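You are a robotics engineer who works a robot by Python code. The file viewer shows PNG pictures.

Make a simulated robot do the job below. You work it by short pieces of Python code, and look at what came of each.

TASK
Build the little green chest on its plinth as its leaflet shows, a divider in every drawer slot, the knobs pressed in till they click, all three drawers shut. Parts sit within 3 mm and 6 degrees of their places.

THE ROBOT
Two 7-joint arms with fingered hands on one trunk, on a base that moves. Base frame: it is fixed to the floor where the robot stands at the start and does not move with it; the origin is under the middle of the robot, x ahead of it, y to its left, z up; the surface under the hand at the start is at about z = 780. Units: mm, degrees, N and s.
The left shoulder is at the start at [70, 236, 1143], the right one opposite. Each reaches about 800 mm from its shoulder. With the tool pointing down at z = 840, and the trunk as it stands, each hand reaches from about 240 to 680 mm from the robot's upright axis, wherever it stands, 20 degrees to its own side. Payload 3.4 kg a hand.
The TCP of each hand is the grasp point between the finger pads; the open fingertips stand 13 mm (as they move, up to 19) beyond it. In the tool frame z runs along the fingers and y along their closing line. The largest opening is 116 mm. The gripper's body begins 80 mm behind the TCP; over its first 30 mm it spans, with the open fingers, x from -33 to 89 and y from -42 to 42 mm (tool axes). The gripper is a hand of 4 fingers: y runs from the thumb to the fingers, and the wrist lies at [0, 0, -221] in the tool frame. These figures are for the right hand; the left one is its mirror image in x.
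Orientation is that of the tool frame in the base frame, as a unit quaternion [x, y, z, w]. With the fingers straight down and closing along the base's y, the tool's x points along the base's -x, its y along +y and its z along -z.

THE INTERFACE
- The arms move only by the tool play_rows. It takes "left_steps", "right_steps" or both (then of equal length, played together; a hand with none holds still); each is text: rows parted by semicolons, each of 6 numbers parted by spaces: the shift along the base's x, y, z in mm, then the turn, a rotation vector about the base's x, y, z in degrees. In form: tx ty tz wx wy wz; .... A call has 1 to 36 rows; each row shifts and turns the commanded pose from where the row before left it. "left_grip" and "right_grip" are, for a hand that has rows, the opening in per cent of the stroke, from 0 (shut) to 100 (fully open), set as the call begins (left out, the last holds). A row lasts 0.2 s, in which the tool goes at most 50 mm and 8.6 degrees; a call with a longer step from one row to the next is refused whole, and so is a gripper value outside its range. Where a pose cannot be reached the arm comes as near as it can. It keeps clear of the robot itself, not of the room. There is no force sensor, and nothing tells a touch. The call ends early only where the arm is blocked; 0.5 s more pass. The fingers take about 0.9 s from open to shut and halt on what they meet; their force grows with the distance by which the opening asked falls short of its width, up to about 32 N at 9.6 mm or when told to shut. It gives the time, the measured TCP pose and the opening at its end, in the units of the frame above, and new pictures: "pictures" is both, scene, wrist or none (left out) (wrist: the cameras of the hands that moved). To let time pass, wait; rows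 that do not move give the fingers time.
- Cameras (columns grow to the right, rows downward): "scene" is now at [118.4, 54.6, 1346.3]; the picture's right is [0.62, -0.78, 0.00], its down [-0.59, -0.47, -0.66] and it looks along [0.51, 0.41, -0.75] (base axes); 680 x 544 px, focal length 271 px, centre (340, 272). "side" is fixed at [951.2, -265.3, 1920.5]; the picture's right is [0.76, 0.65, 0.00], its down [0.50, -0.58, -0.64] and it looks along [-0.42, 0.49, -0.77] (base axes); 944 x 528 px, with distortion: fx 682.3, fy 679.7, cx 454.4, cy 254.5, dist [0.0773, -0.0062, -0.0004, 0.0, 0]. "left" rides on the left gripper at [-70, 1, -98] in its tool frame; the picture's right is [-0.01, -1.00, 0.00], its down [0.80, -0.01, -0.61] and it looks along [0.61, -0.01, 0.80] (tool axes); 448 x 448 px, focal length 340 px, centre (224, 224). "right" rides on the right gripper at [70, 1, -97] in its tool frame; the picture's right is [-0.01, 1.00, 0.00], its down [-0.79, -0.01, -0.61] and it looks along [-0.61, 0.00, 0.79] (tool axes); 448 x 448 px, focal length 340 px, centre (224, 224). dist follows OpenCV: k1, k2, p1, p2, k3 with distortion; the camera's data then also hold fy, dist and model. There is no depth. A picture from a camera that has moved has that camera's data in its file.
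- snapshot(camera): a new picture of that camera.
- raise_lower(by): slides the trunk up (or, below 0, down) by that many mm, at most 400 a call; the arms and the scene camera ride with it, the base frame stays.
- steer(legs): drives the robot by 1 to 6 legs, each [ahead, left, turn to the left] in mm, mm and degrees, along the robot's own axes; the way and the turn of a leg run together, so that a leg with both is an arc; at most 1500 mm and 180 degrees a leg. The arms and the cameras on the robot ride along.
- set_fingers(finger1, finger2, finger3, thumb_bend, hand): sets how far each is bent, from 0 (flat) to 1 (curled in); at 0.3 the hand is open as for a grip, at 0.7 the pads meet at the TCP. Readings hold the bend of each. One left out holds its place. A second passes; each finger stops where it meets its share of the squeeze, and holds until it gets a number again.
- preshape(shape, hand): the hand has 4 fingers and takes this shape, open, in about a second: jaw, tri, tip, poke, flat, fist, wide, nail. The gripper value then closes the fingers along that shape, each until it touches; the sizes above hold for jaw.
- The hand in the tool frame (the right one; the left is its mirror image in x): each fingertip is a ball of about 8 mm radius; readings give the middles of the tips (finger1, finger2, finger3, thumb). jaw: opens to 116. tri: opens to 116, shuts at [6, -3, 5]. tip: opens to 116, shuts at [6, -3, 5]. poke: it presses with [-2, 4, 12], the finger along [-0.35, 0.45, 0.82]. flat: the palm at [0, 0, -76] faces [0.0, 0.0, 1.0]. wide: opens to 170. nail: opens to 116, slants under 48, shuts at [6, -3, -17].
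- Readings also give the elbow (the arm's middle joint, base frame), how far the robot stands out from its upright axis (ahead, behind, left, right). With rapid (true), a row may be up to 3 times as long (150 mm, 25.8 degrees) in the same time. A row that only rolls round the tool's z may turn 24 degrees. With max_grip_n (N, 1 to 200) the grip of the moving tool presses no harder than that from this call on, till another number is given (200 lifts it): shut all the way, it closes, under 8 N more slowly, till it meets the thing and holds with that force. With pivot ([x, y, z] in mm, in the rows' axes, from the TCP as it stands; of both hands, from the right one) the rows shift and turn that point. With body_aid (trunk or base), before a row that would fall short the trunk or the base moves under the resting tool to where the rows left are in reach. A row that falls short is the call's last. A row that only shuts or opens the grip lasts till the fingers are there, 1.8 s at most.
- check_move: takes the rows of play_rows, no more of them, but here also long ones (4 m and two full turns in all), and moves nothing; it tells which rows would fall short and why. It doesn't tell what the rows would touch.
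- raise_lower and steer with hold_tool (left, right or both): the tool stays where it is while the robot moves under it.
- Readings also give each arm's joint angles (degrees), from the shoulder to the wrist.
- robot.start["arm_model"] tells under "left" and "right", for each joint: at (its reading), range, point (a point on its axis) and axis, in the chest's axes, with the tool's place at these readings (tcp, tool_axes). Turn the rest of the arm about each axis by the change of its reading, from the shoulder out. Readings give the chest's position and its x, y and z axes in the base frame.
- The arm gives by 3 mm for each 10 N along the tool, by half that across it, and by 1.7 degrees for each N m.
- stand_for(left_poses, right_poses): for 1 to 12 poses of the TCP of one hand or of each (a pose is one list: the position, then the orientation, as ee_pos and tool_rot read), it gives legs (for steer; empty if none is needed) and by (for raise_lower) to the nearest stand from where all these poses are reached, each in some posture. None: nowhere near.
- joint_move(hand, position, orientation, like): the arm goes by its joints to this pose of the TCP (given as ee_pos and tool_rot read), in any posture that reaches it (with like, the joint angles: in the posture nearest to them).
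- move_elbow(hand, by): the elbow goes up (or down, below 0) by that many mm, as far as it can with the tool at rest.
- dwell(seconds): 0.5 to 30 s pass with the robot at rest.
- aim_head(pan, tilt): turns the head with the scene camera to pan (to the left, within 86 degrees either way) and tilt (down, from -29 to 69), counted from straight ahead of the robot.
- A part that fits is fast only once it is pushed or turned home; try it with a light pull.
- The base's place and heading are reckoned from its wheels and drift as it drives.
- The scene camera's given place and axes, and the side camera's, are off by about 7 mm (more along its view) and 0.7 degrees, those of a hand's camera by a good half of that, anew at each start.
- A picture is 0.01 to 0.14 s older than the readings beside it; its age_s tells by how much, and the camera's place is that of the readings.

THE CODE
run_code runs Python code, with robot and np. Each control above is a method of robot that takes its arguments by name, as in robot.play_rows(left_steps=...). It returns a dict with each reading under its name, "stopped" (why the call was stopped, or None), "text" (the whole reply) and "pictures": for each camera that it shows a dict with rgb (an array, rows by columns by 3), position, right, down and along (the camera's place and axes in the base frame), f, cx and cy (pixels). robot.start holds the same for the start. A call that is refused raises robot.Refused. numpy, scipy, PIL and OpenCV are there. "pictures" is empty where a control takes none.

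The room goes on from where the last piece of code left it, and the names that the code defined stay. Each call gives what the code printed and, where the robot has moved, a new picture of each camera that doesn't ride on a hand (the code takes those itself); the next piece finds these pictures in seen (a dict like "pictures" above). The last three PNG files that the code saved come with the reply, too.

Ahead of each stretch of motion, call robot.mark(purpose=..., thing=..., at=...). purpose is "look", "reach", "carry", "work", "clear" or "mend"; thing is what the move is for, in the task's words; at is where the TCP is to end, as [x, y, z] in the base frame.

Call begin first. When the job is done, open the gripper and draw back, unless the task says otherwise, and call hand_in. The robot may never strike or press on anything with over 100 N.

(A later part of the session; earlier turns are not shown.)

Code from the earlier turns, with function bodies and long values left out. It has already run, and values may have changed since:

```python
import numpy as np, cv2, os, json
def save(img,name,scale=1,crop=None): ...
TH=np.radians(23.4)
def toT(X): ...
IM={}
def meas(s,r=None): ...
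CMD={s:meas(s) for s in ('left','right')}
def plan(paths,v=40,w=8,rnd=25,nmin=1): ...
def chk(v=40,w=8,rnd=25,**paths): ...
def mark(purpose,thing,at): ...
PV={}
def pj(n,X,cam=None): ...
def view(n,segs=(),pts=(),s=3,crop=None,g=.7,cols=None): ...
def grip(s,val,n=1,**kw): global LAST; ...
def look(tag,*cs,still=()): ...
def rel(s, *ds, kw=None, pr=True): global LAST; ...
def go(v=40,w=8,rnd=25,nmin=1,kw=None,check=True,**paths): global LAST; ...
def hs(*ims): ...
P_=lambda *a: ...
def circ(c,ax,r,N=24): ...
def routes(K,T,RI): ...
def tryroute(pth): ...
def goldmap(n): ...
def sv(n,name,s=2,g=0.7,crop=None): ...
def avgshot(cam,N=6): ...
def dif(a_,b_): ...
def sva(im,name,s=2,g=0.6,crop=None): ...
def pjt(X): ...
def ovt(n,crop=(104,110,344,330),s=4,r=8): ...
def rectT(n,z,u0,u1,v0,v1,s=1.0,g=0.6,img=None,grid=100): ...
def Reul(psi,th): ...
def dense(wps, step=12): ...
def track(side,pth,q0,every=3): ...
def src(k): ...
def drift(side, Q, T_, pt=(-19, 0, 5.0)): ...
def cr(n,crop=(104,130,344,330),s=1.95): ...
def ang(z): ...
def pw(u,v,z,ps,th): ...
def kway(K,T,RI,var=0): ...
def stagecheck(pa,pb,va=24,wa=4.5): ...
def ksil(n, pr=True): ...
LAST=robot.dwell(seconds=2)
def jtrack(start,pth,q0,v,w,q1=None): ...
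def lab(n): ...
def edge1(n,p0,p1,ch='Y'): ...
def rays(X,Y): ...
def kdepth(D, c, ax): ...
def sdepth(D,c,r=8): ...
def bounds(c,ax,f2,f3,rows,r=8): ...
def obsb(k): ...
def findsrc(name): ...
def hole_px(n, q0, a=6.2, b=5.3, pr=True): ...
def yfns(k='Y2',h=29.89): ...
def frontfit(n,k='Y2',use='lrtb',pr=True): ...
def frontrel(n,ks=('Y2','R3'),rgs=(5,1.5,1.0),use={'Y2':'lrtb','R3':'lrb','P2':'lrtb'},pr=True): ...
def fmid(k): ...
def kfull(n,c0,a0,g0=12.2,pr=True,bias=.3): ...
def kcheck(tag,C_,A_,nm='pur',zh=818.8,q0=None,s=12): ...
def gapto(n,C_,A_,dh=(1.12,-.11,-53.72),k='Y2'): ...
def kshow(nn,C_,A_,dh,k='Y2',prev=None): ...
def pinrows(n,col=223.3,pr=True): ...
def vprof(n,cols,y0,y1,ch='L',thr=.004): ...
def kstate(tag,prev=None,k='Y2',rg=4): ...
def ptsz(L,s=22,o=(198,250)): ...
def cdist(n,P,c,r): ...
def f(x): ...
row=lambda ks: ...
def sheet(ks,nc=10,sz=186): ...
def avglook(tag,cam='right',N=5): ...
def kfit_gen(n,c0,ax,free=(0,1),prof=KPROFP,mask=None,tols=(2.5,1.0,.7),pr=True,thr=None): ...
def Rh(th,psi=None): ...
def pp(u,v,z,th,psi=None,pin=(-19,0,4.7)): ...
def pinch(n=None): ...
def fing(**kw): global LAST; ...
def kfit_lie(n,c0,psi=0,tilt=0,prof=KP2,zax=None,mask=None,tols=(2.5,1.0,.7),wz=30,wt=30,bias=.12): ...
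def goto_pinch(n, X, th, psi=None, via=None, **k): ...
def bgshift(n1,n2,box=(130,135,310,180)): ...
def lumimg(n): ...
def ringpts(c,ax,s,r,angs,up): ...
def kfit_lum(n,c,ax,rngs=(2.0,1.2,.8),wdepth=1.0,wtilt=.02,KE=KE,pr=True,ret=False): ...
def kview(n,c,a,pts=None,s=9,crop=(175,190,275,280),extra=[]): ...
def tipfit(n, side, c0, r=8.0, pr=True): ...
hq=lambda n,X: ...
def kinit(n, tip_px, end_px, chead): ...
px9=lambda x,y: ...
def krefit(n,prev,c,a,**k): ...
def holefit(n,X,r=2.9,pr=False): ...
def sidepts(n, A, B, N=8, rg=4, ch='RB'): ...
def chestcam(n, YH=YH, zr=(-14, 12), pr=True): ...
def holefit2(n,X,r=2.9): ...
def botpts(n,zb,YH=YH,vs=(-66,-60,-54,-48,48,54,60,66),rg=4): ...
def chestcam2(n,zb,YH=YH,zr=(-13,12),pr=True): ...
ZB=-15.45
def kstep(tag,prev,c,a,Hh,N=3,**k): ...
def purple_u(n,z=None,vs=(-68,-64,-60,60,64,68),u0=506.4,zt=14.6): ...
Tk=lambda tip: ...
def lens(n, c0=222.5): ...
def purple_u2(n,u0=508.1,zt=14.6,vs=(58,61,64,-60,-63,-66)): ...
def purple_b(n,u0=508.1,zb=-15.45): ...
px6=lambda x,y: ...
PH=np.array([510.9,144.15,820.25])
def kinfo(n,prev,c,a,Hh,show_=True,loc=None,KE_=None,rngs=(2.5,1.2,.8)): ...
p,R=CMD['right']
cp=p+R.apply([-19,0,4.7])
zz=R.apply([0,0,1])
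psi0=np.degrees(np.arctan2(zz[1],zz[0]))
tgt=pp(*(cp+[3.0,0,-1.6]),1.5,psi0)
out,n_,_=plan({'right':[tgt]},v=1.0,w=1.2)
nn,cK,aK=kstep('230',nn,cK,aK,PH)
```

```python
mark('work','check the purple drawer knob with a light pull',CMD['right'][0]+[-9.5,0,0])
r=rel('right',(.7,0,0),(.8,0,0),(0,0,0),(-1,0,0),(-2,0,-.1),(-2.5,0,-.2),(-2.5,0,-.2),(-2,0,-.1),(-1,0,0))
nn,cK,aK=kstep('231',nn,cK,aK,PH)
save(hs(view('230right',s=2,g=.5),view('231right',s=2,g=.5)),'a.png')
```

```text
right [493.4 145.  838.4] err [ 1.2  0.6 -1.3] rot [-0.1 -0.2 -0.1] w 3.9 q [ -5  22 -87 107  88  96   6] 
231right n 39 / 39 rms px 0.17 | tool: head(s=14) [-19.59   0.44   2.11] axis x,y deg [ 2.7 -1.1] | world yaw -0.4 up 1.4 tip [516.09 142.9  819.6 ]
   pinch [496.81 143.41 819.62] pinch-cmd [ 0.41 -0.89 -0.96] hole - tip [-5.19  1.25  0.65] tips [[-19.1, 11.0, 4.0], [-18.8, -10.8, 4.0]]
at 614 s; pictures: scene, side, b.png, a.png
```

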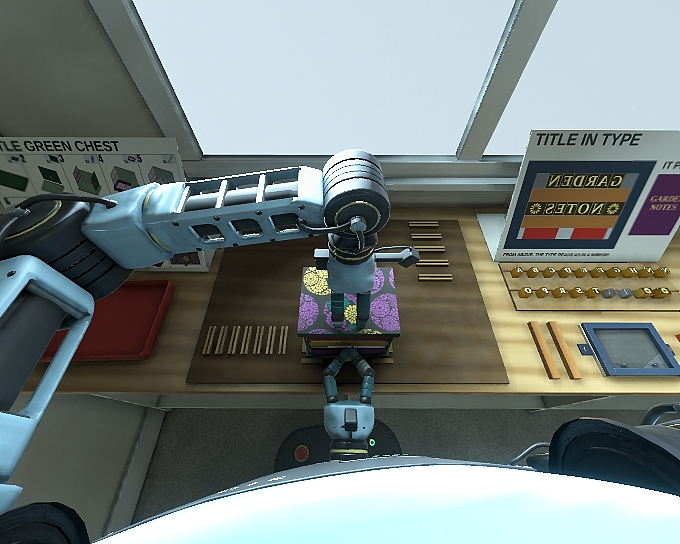

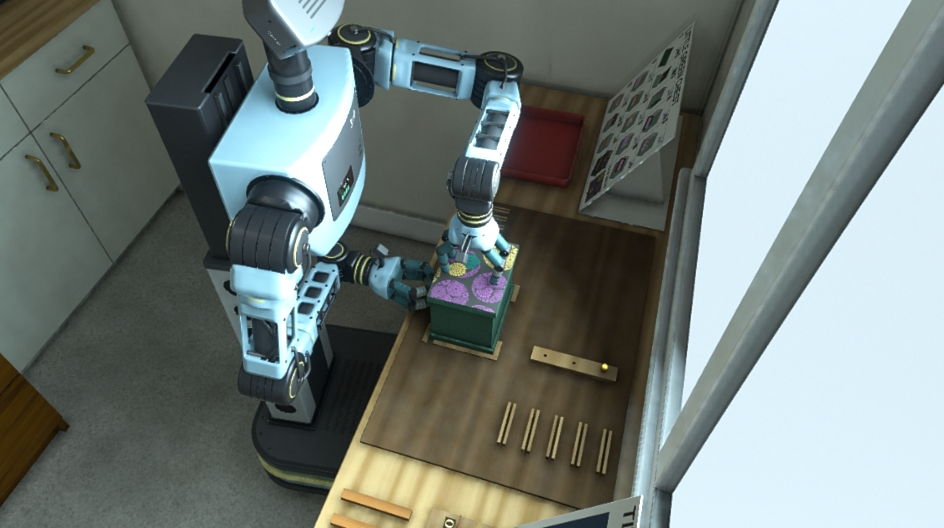

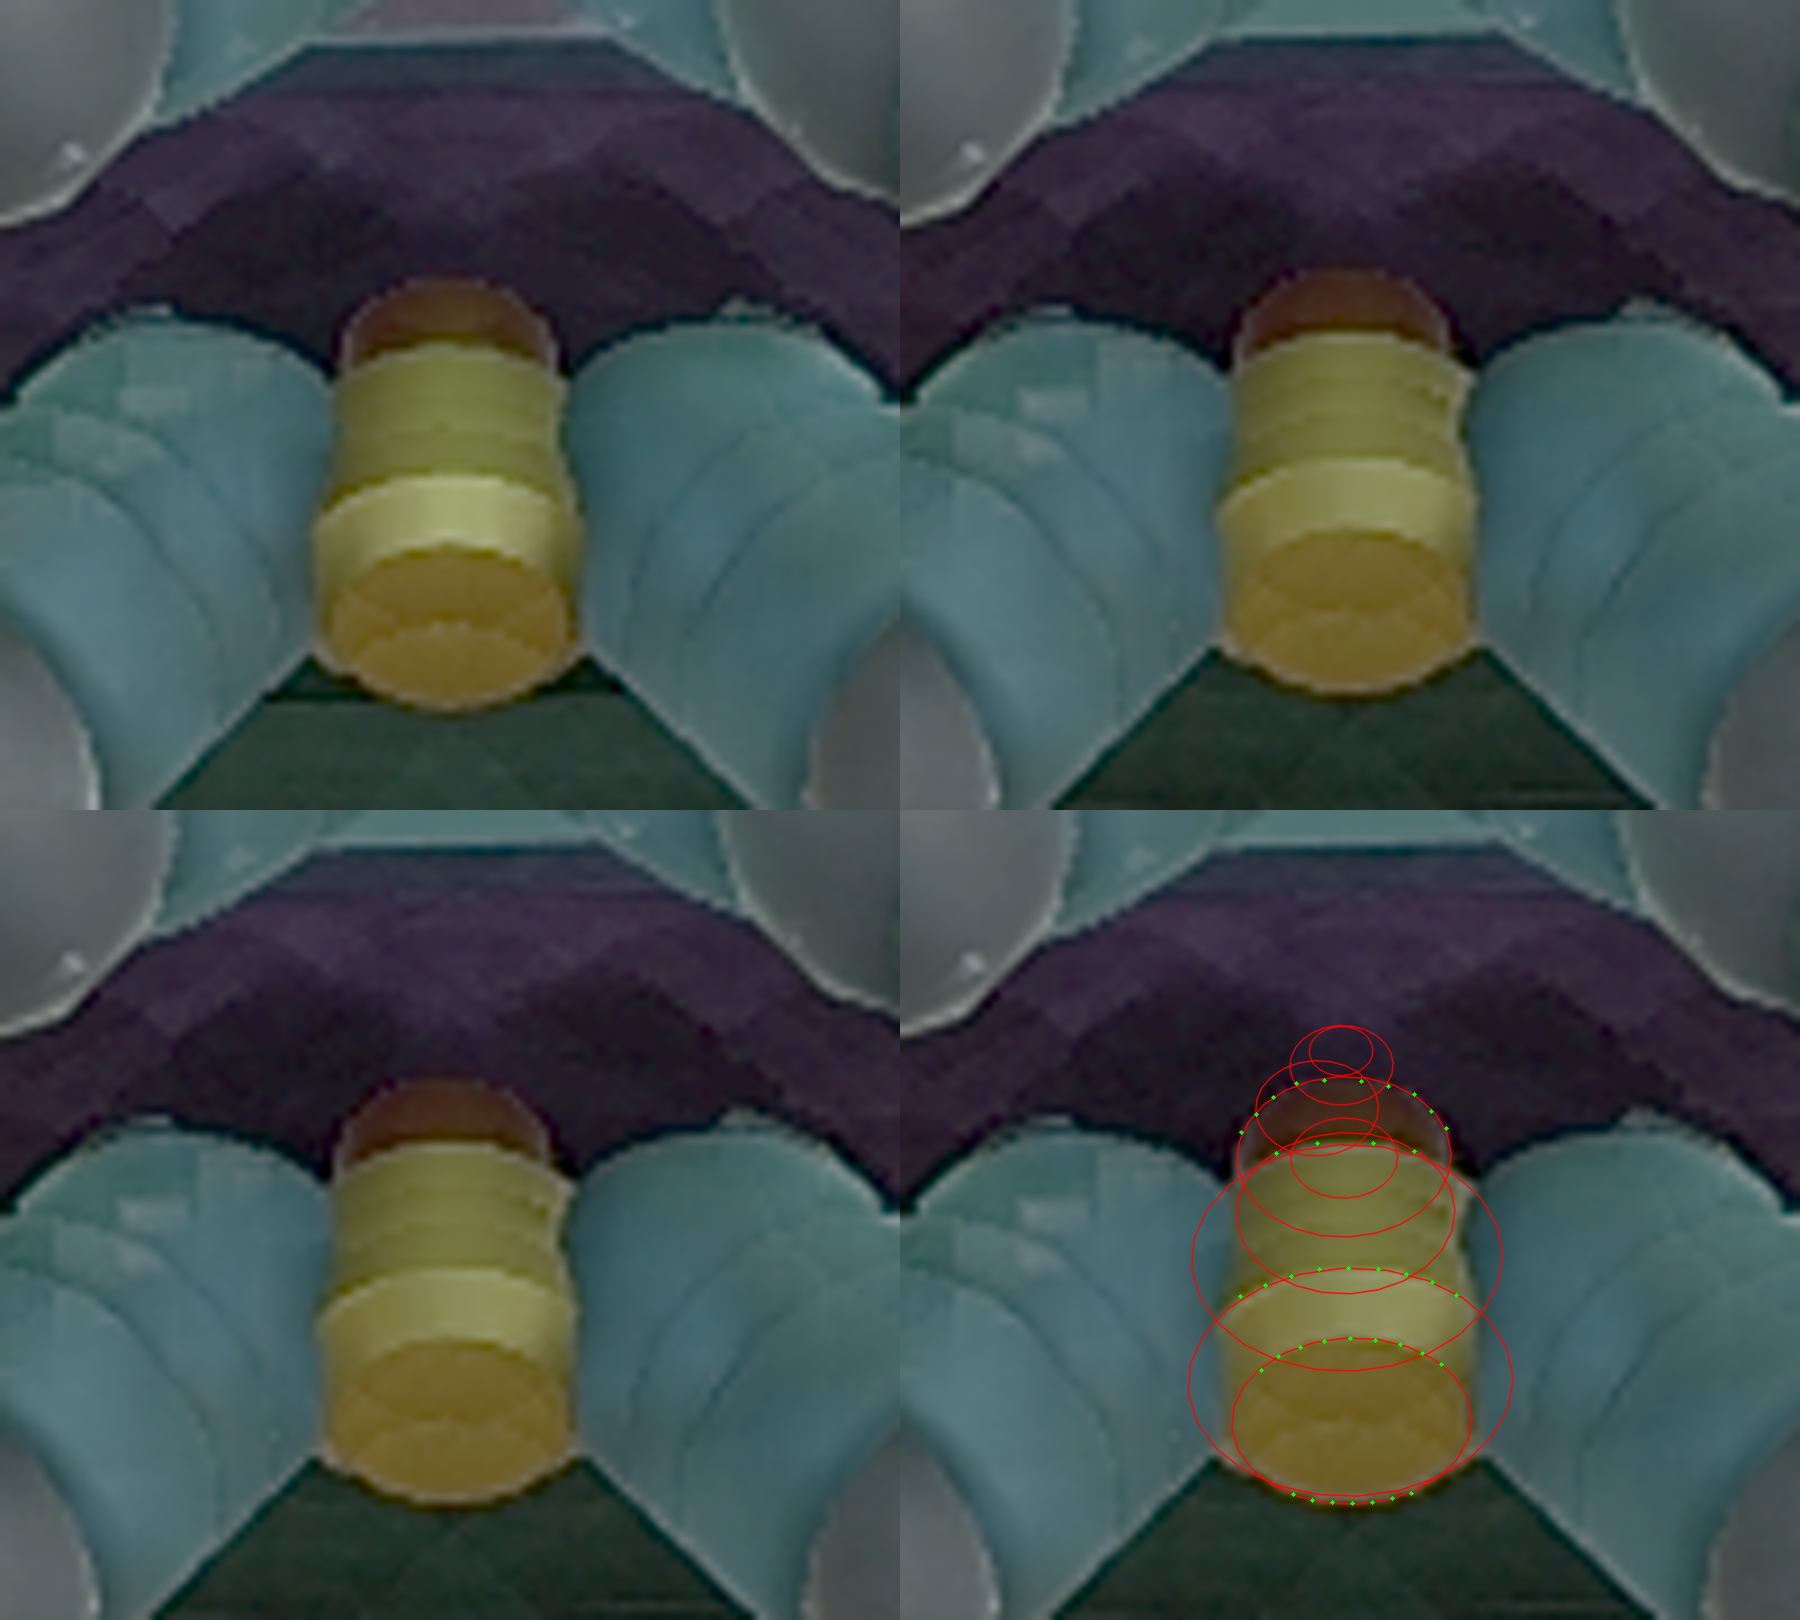

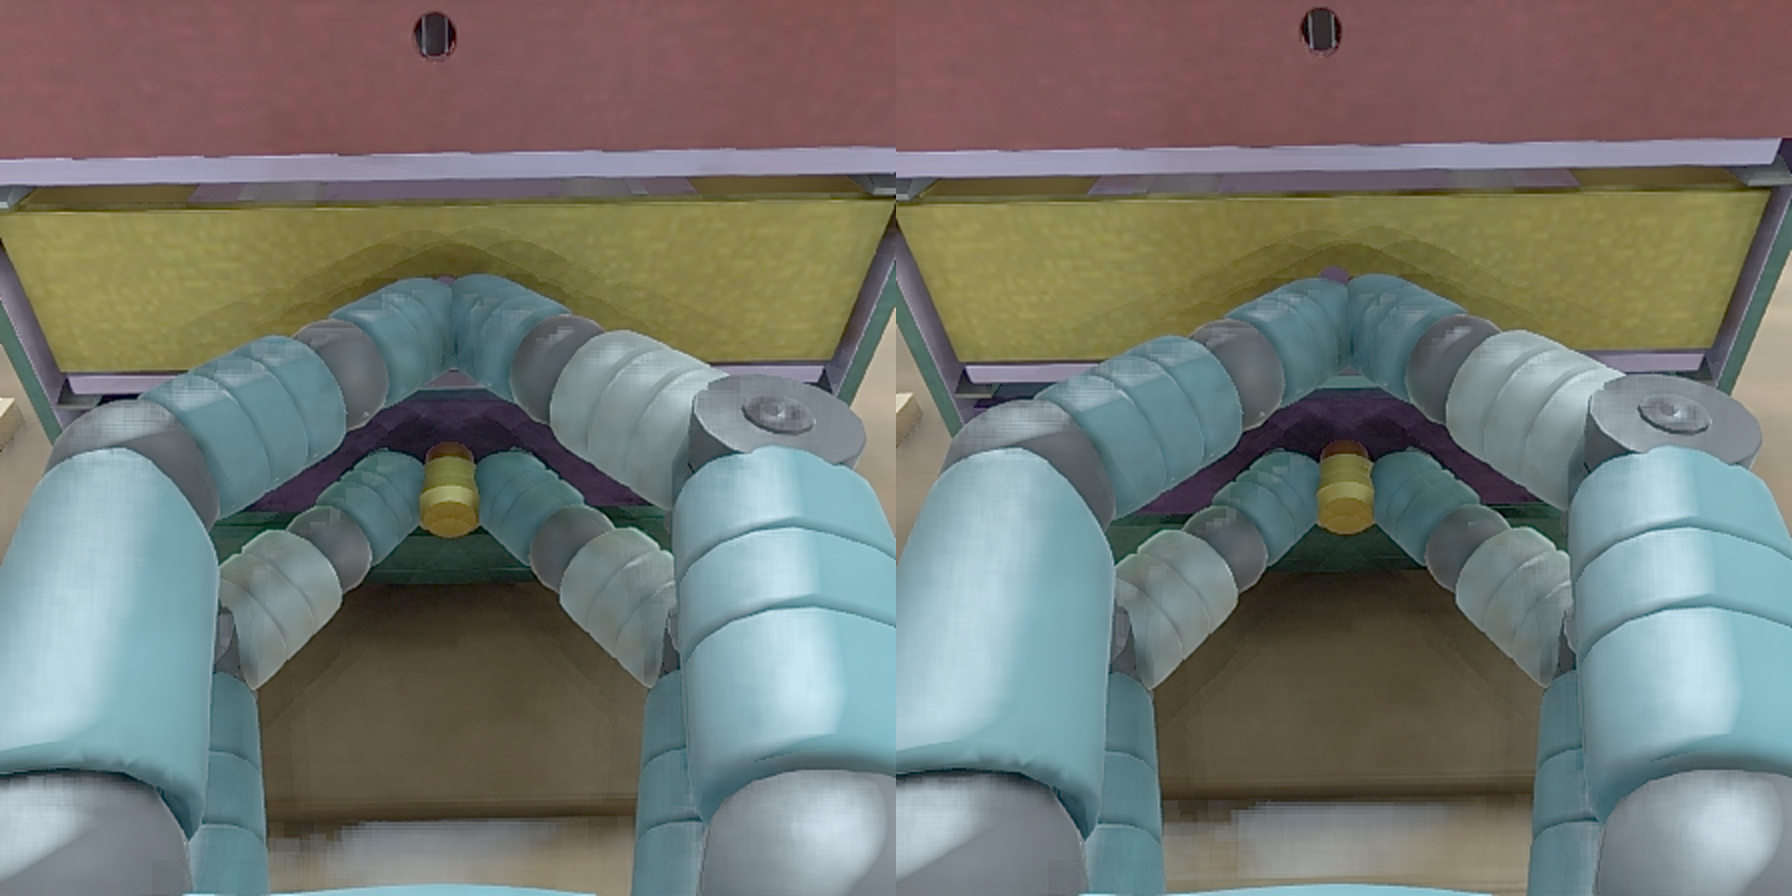

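```python
look('232','side');n_=avglook('232',cam='scene',N=6)
segs=[((u,-400,0),(u,800,0)) for u in range(-700,501,100)]+[((-700,v,0),(500,v,0)) for v in range(-400,801,100)]
cols=[(255,0,0) if u==0 else (255,255,0) for u in range(-700,501,100)]+[(255,0,0) if v==0 else (0,255,255) for v in range(-400,801,100)]
save(view('232side',segs,s=2,crop=(0,0,600,528),g=.6,cols=cols),'a.png')
q=pj('232scene',np.array([457,205,7.]));print(q)
save(hs(view('232scene',s=4,crop=(190,370,420,480),g=.55),view('232scene',s=16,crop=(q[0]-25,q[1]-20,q[0]+25,q[1]+20),g=.55)),'b.png')
print(np.degrees(TH),toT([137.8,222,0]),robot.start['text'][:1800])
```

```text
[330.05 418.57]
23.4 [214.63 149.01   0.  ] time: 0.0
left_ee_pos: [344.2, 454.7, 1082.6]
left_tool_rot: [0.0, 1.0, -0.001, -0.001]
left_width: 116.0
left_shape: jaw
left_bend: [0.3, 0.3, 0.3, 0.3]
left_fingertips: [[-18.7, 66.3, 5.2], [18.6, 65.8, 5.5], [18.8, -66.6, 4.4], [-18.5, -66.1, 5.8]]
left_joint angles: [30.7, 110.5, -13.4, 108.9, -66.9, 101.3, -76.6]
left_elbow: [47.2, 495.5, 1234.6]
right_ee_pos: [472.0, 42.2, 1106.6]
right_tool_rot: [0.0, 1.0, -0.001, -0.001]
right_width: 115.9
right_shape: jaw
right_bend: [0.3, 0.3, 0.3, 0.3]
right_fingertips: [[19.1, 66.6, 4.6], [-19.2, 66.4, 5.0], [-18.5, -65.3, 5.1], [19.3, -66.1, 4.6]]
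right_joint angles: [108.9, 1.3, -81.0, 64.0, -76.6, 106.3, 156.1]
right_elbow: [325.5, -215.9, 1237.3]
trunk travel left (down, up): [-650.0, 290.0]
robot x, y, heading: [-1.7, -3.0, 0.2]
stands out: [520.0, 263.0, 564.0, 290.0]
chest position: [2.7, 1.6, 1142.9]
chest axes: [[1.0, 0.0, -0.0022], [0.0, 1.0, -0.0018], [0.0022, 0.0018, 1.0]]
head pan, tilt: [38.6, 48.6]
at 614 s; pictures: a.png, b.png
```

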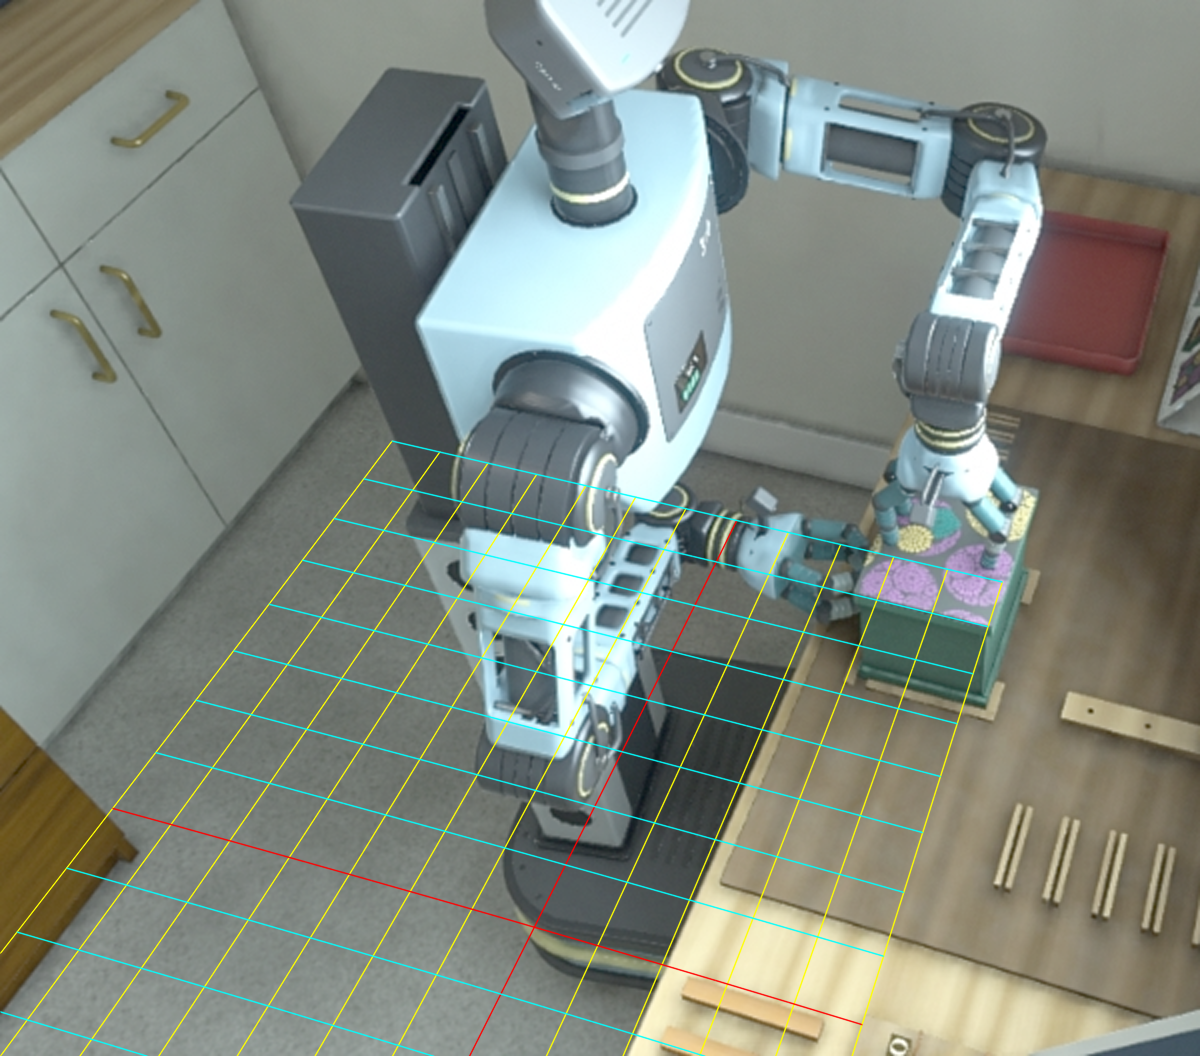

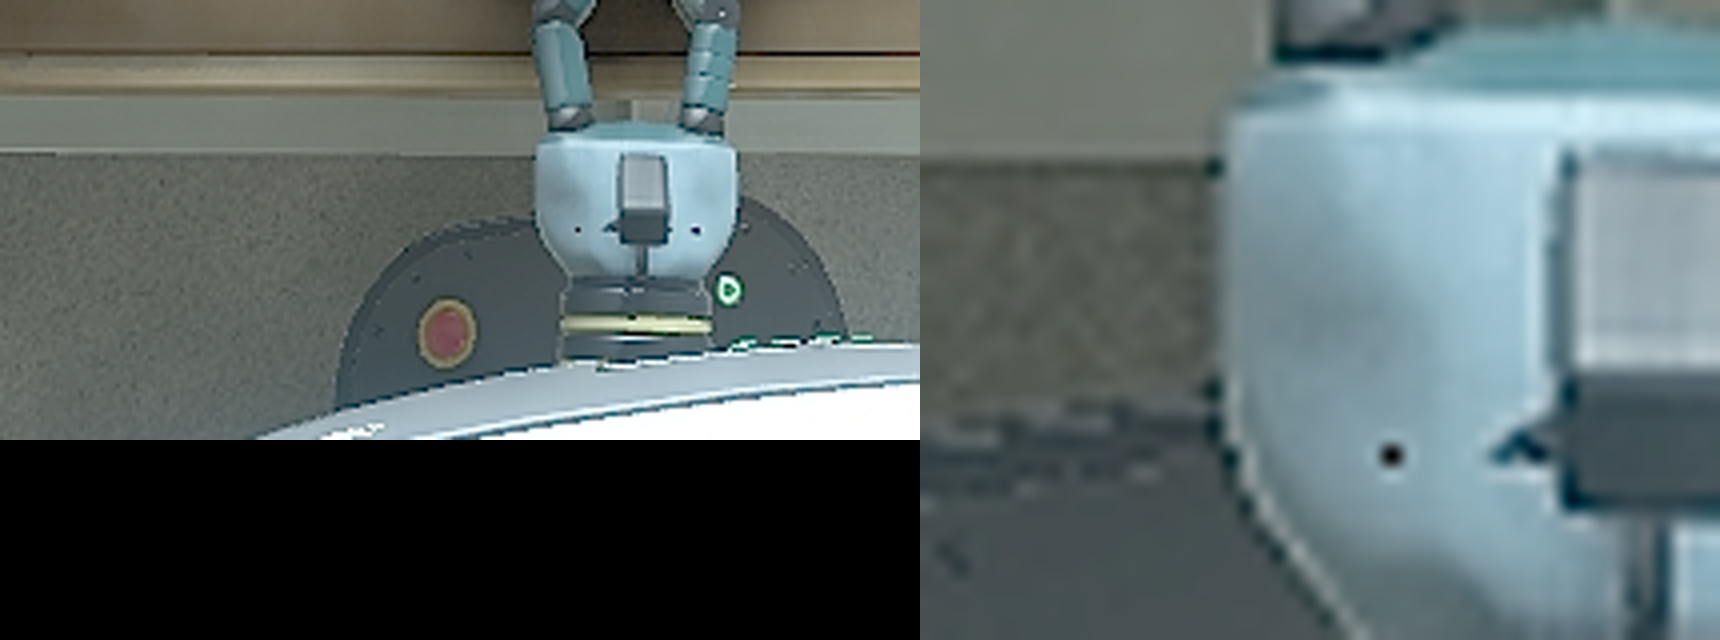

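```python
mark('work','shut the purple drawer',CMD['right'][0]+[4.5,0,0])
r=rel('right',(1,.2,0),(1.5,.3,0),(1.5,.2,0),(.6,0,0))
nn,cK,aK=kstep('233',nn,cK,aK,PH,show_=False)
pl,Rl=CMD['left'];print(pl,Rl.as_quat())
pr_,Rr=CMD['right']
PL=[(pl+[0,5,35],Rl),(P_(545,280,985),Rl),(P_(520,440,985),Rl)]
PR=[(pr_+[-24,0,1],Rr)]
chk(left=PL,right=PR,v=32)
```

```text
right [495.8 144.6 838.1] err [-1.  -0.5 -1.6] rot [-0.  -0.  -0.1] w 3.9 q [ -5  22 -87 106  88  96   6] 
233right n 39 / 39 rms px 0.19 | tool: head(s=14) [-19.63   0.4    2.07] axis x,y deg [ 3.2 -0.3] | world yaw -1.3 up 1.8 tip [518.97 143.92 819.55]
   pinch [499.74 144.75 819.42] pinch-cmd [-1.27 -0.25 -1.15] hole - tip [-8.07  0.23  0.7 ] tips [[-19.1, 11.0, 4.0], [-18.8, -10.8, 4.0]]
[567.  144.8 938.5] [0.71 0.7  0.   0.  ]
12 rows: every row is in reach
left fingertips at the last pose, as now bent (base frame): [[352.0, 608.0, 981.0], [338.0, 644.0, 981.0], [252.0, 609.0, 981.0], [266.0, 574.0, 980.0]]
right fingertips at the last pose, as now bent (base frame): [[381.0, 318.0, 859.0], [383.0, 313.0, 821.0], [375.0, 333.0, 821.0], [377.0, 326.0, 859.0]]
at 616 s; pictures: scene, side
```

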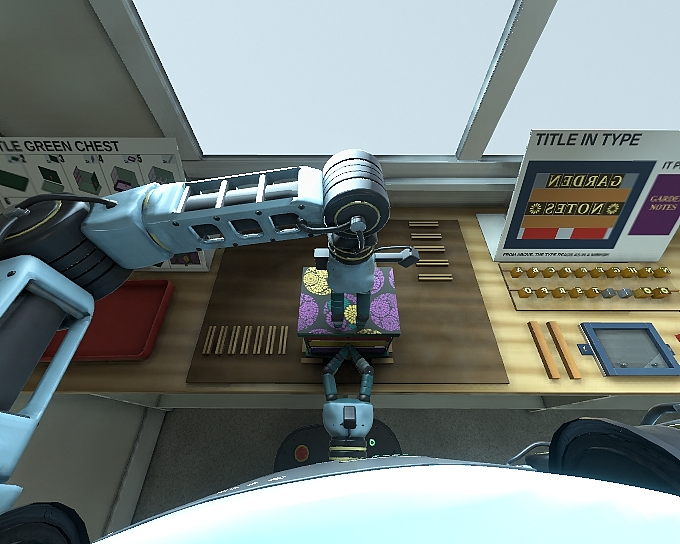

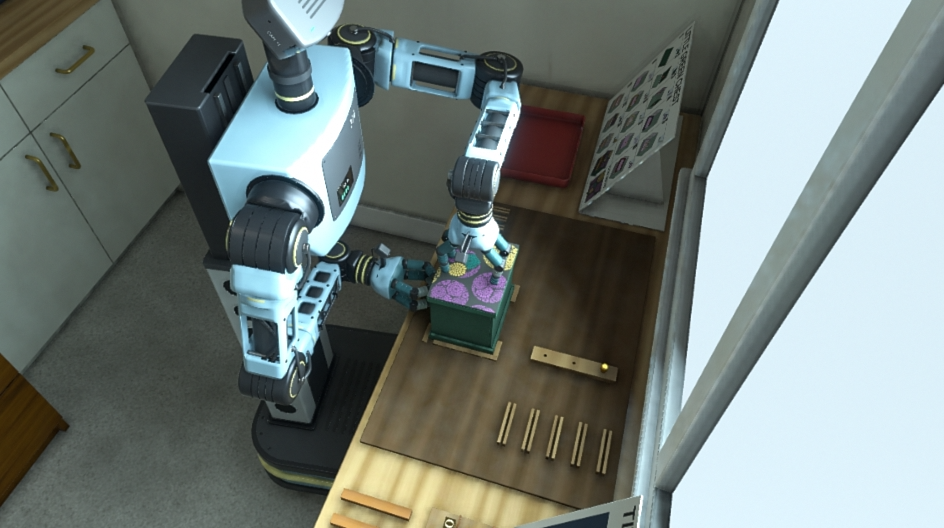

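```python
mark('clear','the purple drawer knob',PR[0][0])
r=grip('right',20,n=1)
go(left=PL,right=PR,v=32)
n_=avglook('234',N=3)
chestcam2(n_,ZB)
save(hs(view(n_,s=2,g=.5),view(n_,s=9,crop=(175,150,275,250),g=.5)),'a.png')
```

```text
right [495.5 145.7 839.4] err [-1.3  0.6 -0.3] rot [-0.  -0.  -0.1] w 24.1 q [ -5  22 -87 106  88  95   6] 
[[18.5, 18.8, 4.4], [-20.1, 20.0, 5.3], [-18.9, -20.0, 4.1], [19.1, -19.3, 3.7]]
left [517.5 439.9 987.8] err [-2.5 -0.1  2.8] rot [-0.1  0.2 -0.2] w 78.8 q [  81   76  -72  136  -84   98 -127] 
right [473.8 146.4 839.9] err [ 1.   1.3 -0.8] rot [-0.1  0.  -0.1] w 23.8 q [ -7  21 -88 106  85  97   6] 
Traceback (most recent call last):
  File "code34", line 7, in look
    snap(c,tag+c)
    ~~~~^^^^^^^^^
  File "code17", line 132, in snap
    r=robot.snapshot(camera=cam);IM[name]=dict(r['pictures'][cam],cam=cam,stand=STAND,rd=LAST);reg(name);return name
                                                                                               ~~~^^^^^^
  File "code17", line 25, in reg
    for i in range(6): par(f'i_{n}_{i}',0,([.75]*3+[.05]*3)[i]*(1.4 if s=='scene' else 1),force=True)
                       ~~~^^^^^^^^^^^^^^^^^^^^^^^^^^^^^^^^^^^^^^^^^^^^^^^^^^^^^^^^^^^^^^^^^^^^^^^^^^^
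  File "code17", line 10, in par
    if k not in PV or force: PV[k]=float(v);PR[k]=(float(v),s if s is not None else 20.)
                                            ~~^^^
TypeError: list indices must be integers or slices, not str
at 622 s; pictures: scene, side
```

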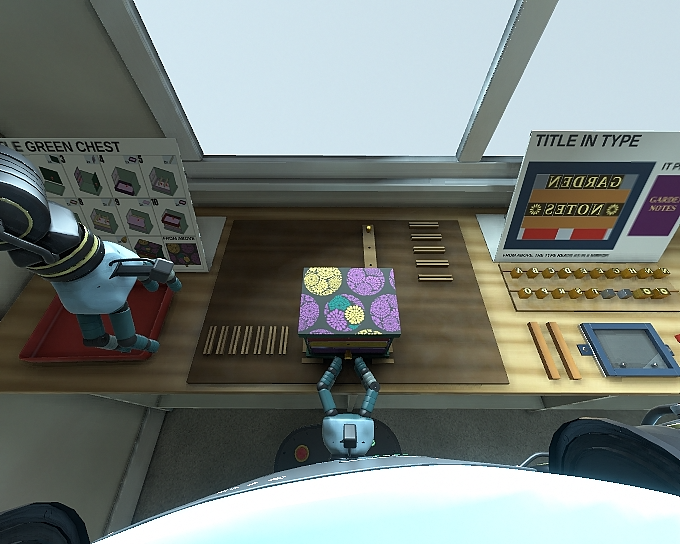

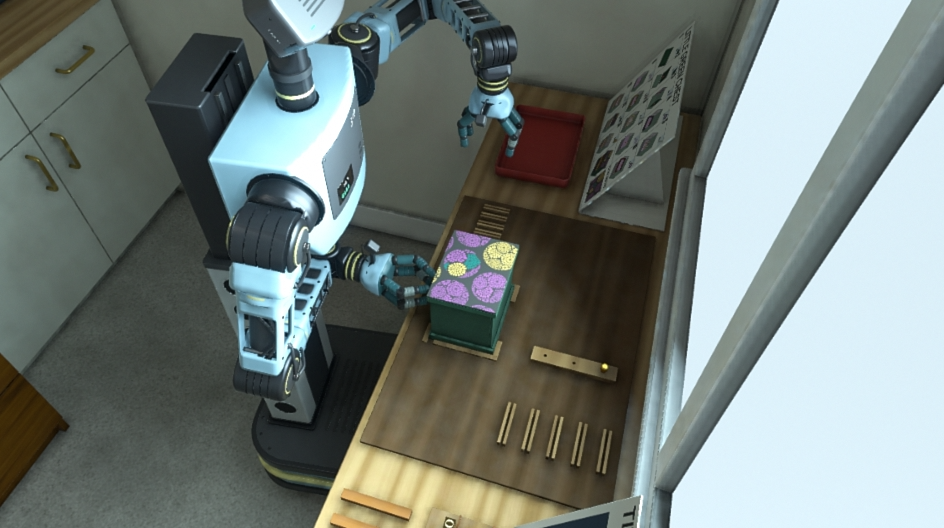

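```python
import gc
cands=[o for o in gc.get_objects() if isinstance(o,dict) and o is not PV and 'flo.y' in o and isinstance(o['flo.y'],tuple)]
print(len(cands))
PR=cands[0] if cands else {k:(float(PV[k]),(.75 if int(k[-1])<3 else .05) if k.startswith('i_') else .5) for k in PV}
n_=avglook('234',N=3)
chestcam2(n_,ZB)
save(hs(view(n_,s=2,g=.5),view(n_,s=9,crop=(175,130,275,230),g=.5)),'a.png')
ns=avglook('234',cam='scene',N=6);q=pj(ns,np.array([457,205,7.]))
save(hs(view(ns,s=4,crop=(190,370,420,480),g=.55),view(ns,s=16,crop=(q[0]-25,q[1]-20,q[0]+25,q[1]+20),g=.55)),'b.png')
print(LAST['text'])
```

```text
0
234right shift [-0.61 -0.14 -0.41] [8, 8] 8 rms 0.27
time: 621.2
left_ee_pos: [300.2, 609.2, 987.8]
left_tool_rot: [0.556, 0.831, -0.002, 0.0]
left_width: 78.8
left_shape: wide
left_bend: [0.42, 0.43, 0.43, 0.43]
left_fingertips: [[-18.8, 48.1, 3.9], [19.3, 48.2, 3.6], [18.8, -48.7, 4.0], [-18.4, -48.1, 5.7]]
left_joint angles: [81.4, 75.7, -71.7, 136.3, -84.0, 98.4, -126.9]
left_elbow: [29.3, 738.3, 1160.4]
right_ee_pos: [376.7, 322.5, 839.9]
right_tool_rot: [0.703, 0.137, 0.685, -0.132]
right_width: 23.8
right_shape: jaw
right_bend: [0.62, 0.62, 0.62, 0.62]
right_fingertips: [[18.5, 18.8, 4.4], [-20.1, 20.0, 5.3], [-19.7, -20.0, 5.1], [19.1, -19.3, 3.7]]
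right_joint angles: [-7.3, 20.9, -88.4, 105.5, 85.3, 97.3, 5.7]
right_elbow: [316.8, -22.3, 904.6]
left joints allow a turn about the tool's z of: [40.0, -300.0]
right joints allow a turn about the tool's z of: [160.0, -180.0]
trunk travel left (down, up): [-672.0, 268.0]
robot x, y, heading: [137.8, 222.1, 30.5]
stands out: [409.0, 263.0, 561.0, 359.0]
chest position: [133.3, 227.5, 1167.9]
chest axes: [[0.8646, 0.5025, -0.001], [-0.5025, 0.8646, -0.0009], [0.0005, 0.0013, 1.0]]
head pan, tilt: [-6.9, 56.1]
at 623 s; pictures: a.png, b.png
```

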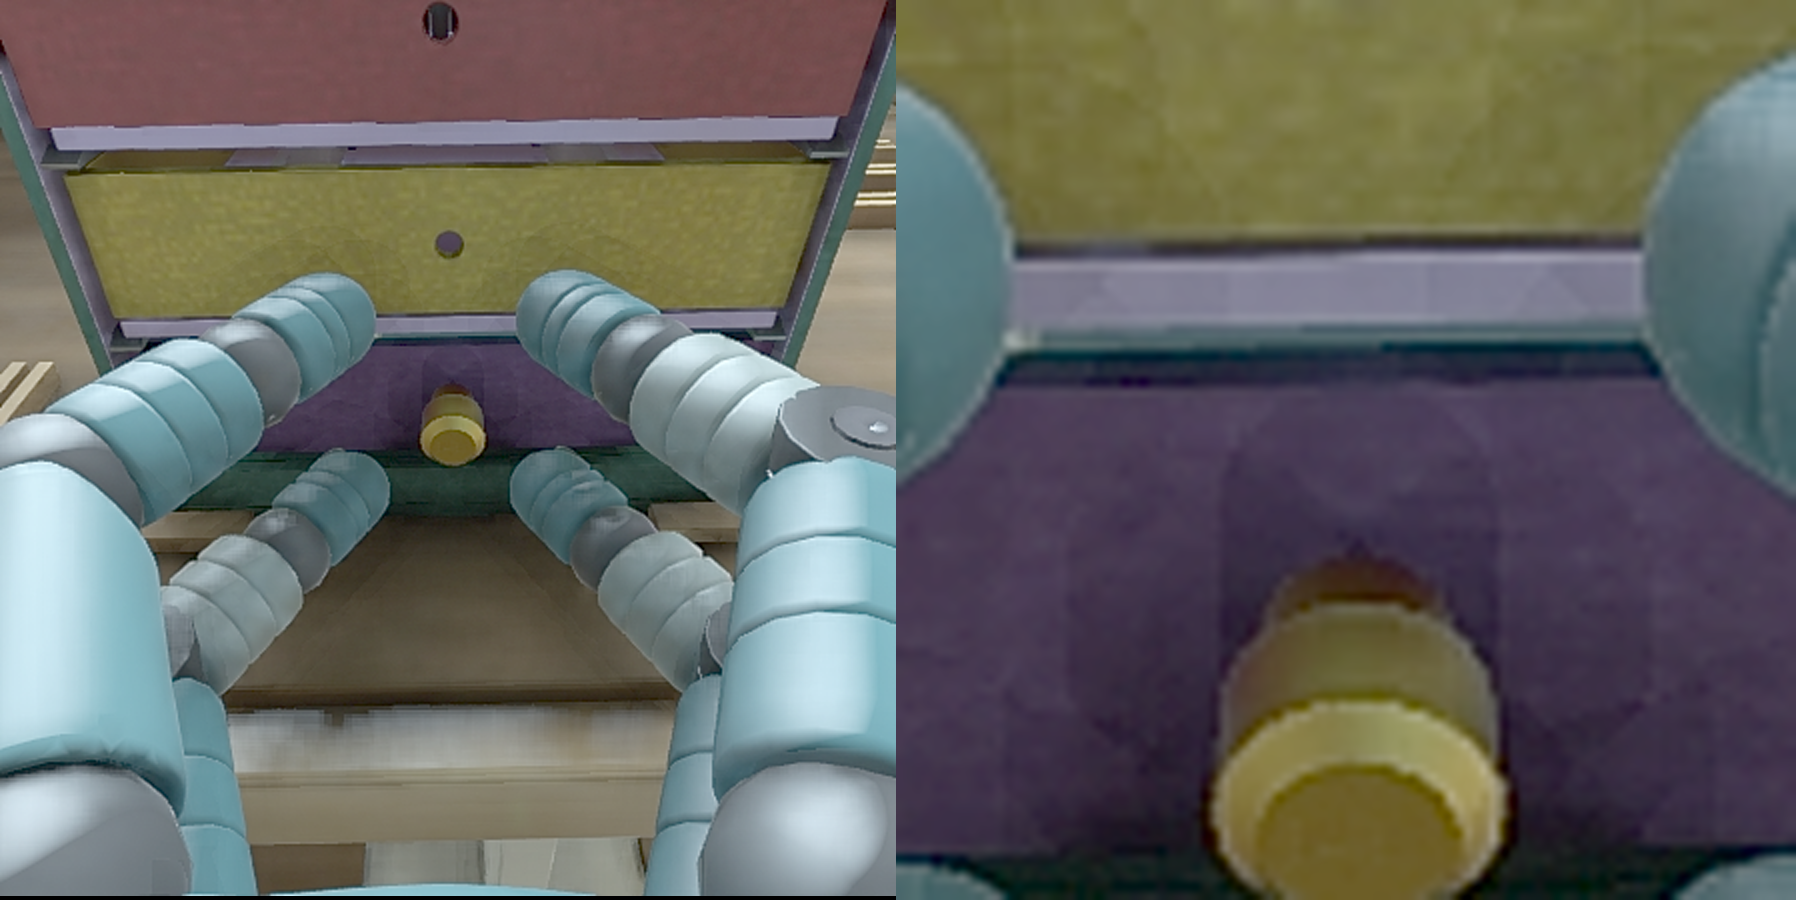

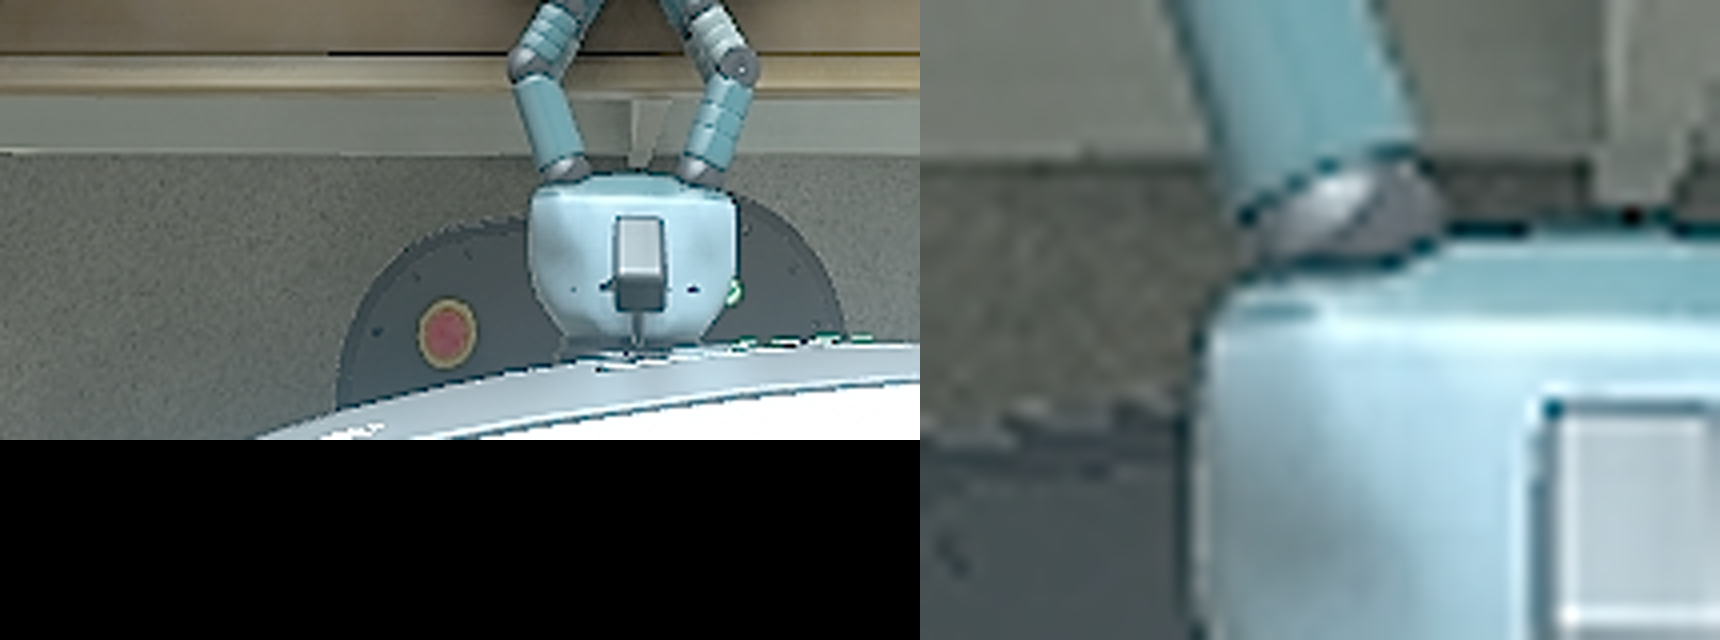

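```python
BASE0=list(LAST['robot x, y, heading']);print(BASE0)
hd=np.radians(BASE0[2]);dxy=np.array([np.cos(hd)*-250-np.sin(hd)*100,np.sin(hd)*-250+np.cos(hd)*100,0])
mark('mend','fetch the fallen knob from the floor',meas('right')[0]+toT(dxy))
LAST=robot.steer(legs=[[-250,100,0]]);print(LAST['text'])
for s in CMD: CMD[s]=meas(s)
ns=avglook('235',cam='scene',N=6);q=pj(ns,np.array([457,205,7.]));print(q)
save(hs(view(ns,s=3,crop=(190,230,490,480),g=.55),view(ns,s=16,crop=(q[0]-25,q[1]-20,q[0]+25,q[1]+20),g=.55)),'b.png')
```

```text
[137.8, 222.1, 30.5]
time: 625.1
left_ee_pos: [28.4, 566.1, 987.1]
left_tool_rot: [0.553, 0.833, -0.003, 0.0]
left_width: 78.8
left_shape: wide
left_bend: [0.42, 0.43, 0.43, 0.43]
left_fingertips: [[-18.8, 48.1, 3.9], [19.3, 48.2, 3.6], [18.8, -48.7, 4.0], [-18.4, -48.1, 5.7]]
left_joint angles: [81.4, 75.5, -71.7, 136.4, -84.0, 98.4, -126.7]
left_elbow: [-244.6, 690.9, 1162.8]
right_ee_pos: [106.2, 281.6, 840.4]
right_tool_rot: [0.704, 0.138, 0.684, -0.133]
right_width: 23.8
right_shape: jaw
right_bend: [0.62, 0.62, 0.62, 0.62]
right_fingertips: [[18.5, 18.8, 4.4], [-20.1, 20.0, 5.3], [-19.7, -20.0, 5.1], [19.1, -19.3, 3.7]]
right_joint angles: [-7.3, 21.0, -88.4, 105.6, 85.3, 97.3, 5.7]
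right_elbow: [49.9, -62.6, 899.7]
trunk travel left (down, up): [-674.0, 266.0]
robot x, y, heading: [-136.2, 183.9, 30.3]
stands out: [410.0, 263.0, 560.0, 359.0]
chest position: [-135.0, 185.8, 1166.9]
chest axes: [[0.8615, 0.5078, -0.0027], [-0.5078, 0.8615, -0.0004], [0.0021, 0.0017, 1.0]]
head pan, tilt: [-6.9, 56.1]
[345.26 357.19]
at 625 s; pictures: scene, side, b.png
```

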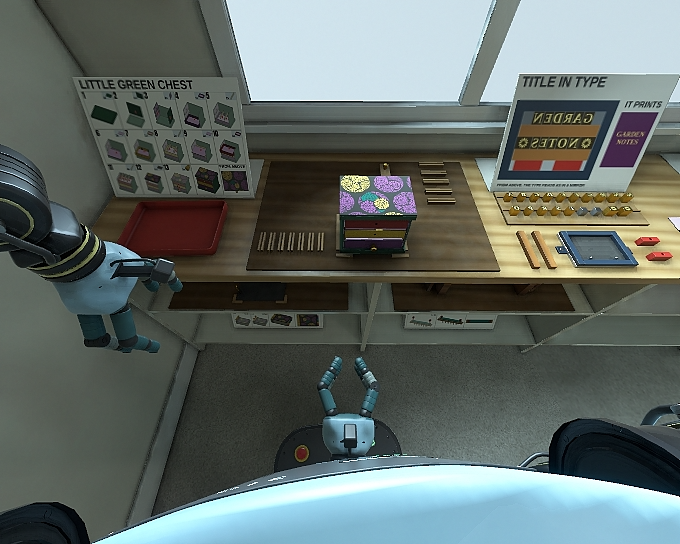

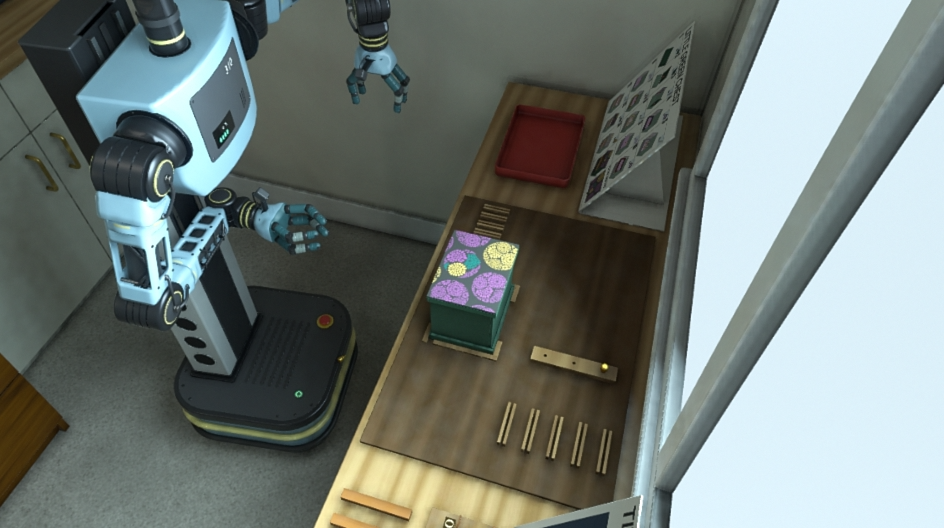

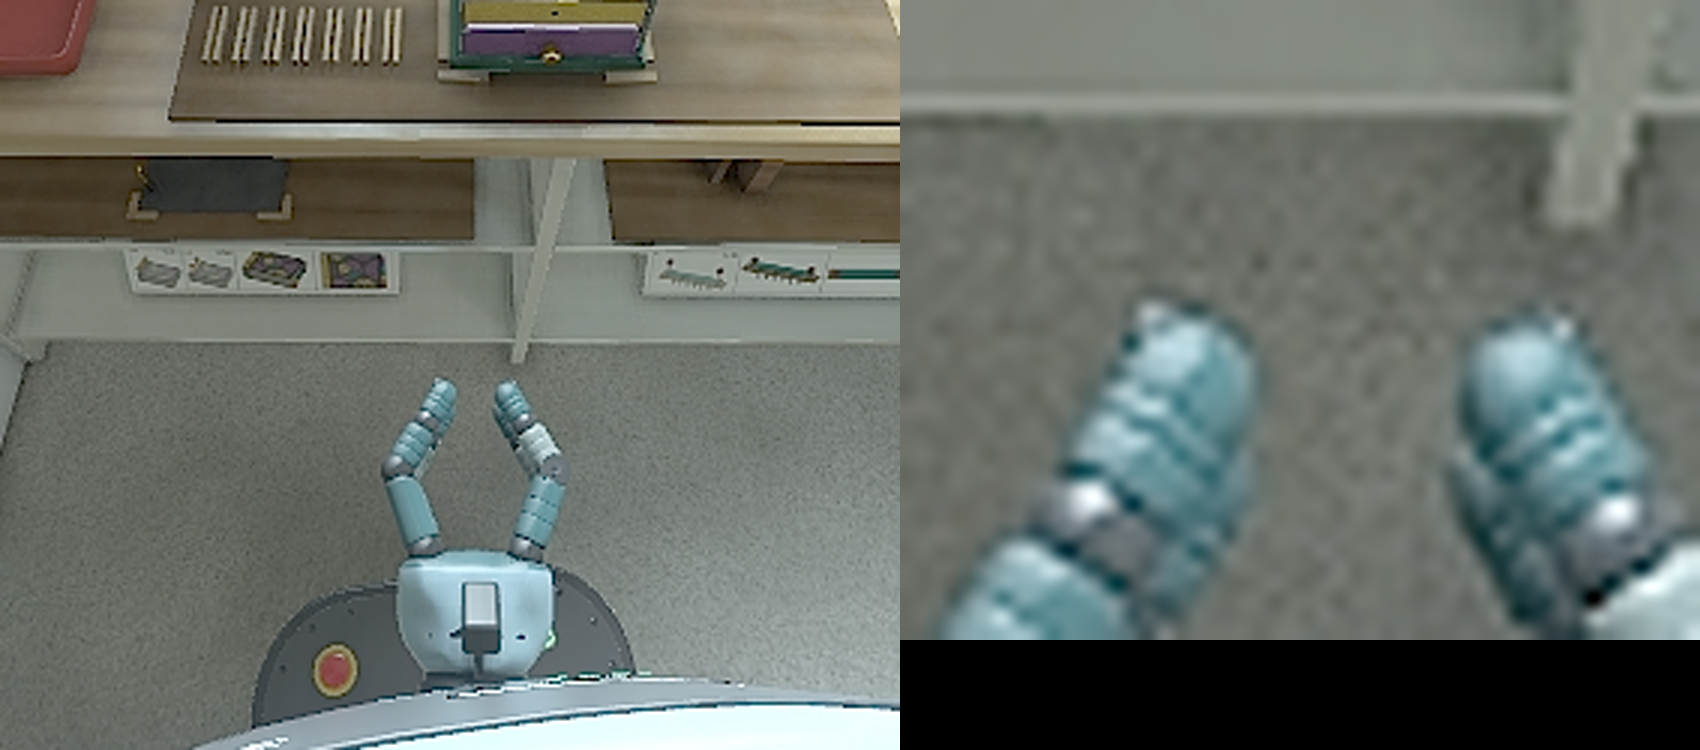

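```python
nsd=avglook('235',cam='side',N=8)
save(hs(view(nsd,s=4,crop=(160,260,390,460),g=.55),view(nsd,s=20,crop=(321,338,361,378),g=.55)),'a.png')
print([k for k in IM if k.endswith('scene')][-30:])
```

```text
['73scene', '88scene', '89scene', '94scene', '97scene', '98scene', '99scene', '100scene', '101scene', '102scene', '103scene', '106scene', '127scene', '128scene', '132scene', '134scene', '142scene', '143scene', '144scene', '145scene', '146scene', '153scene', '154scene', '161scene', '178scene', '179scene', '228scene', '232scene', '234scene', '235scene']
at 625 s; pictures: a.png
```

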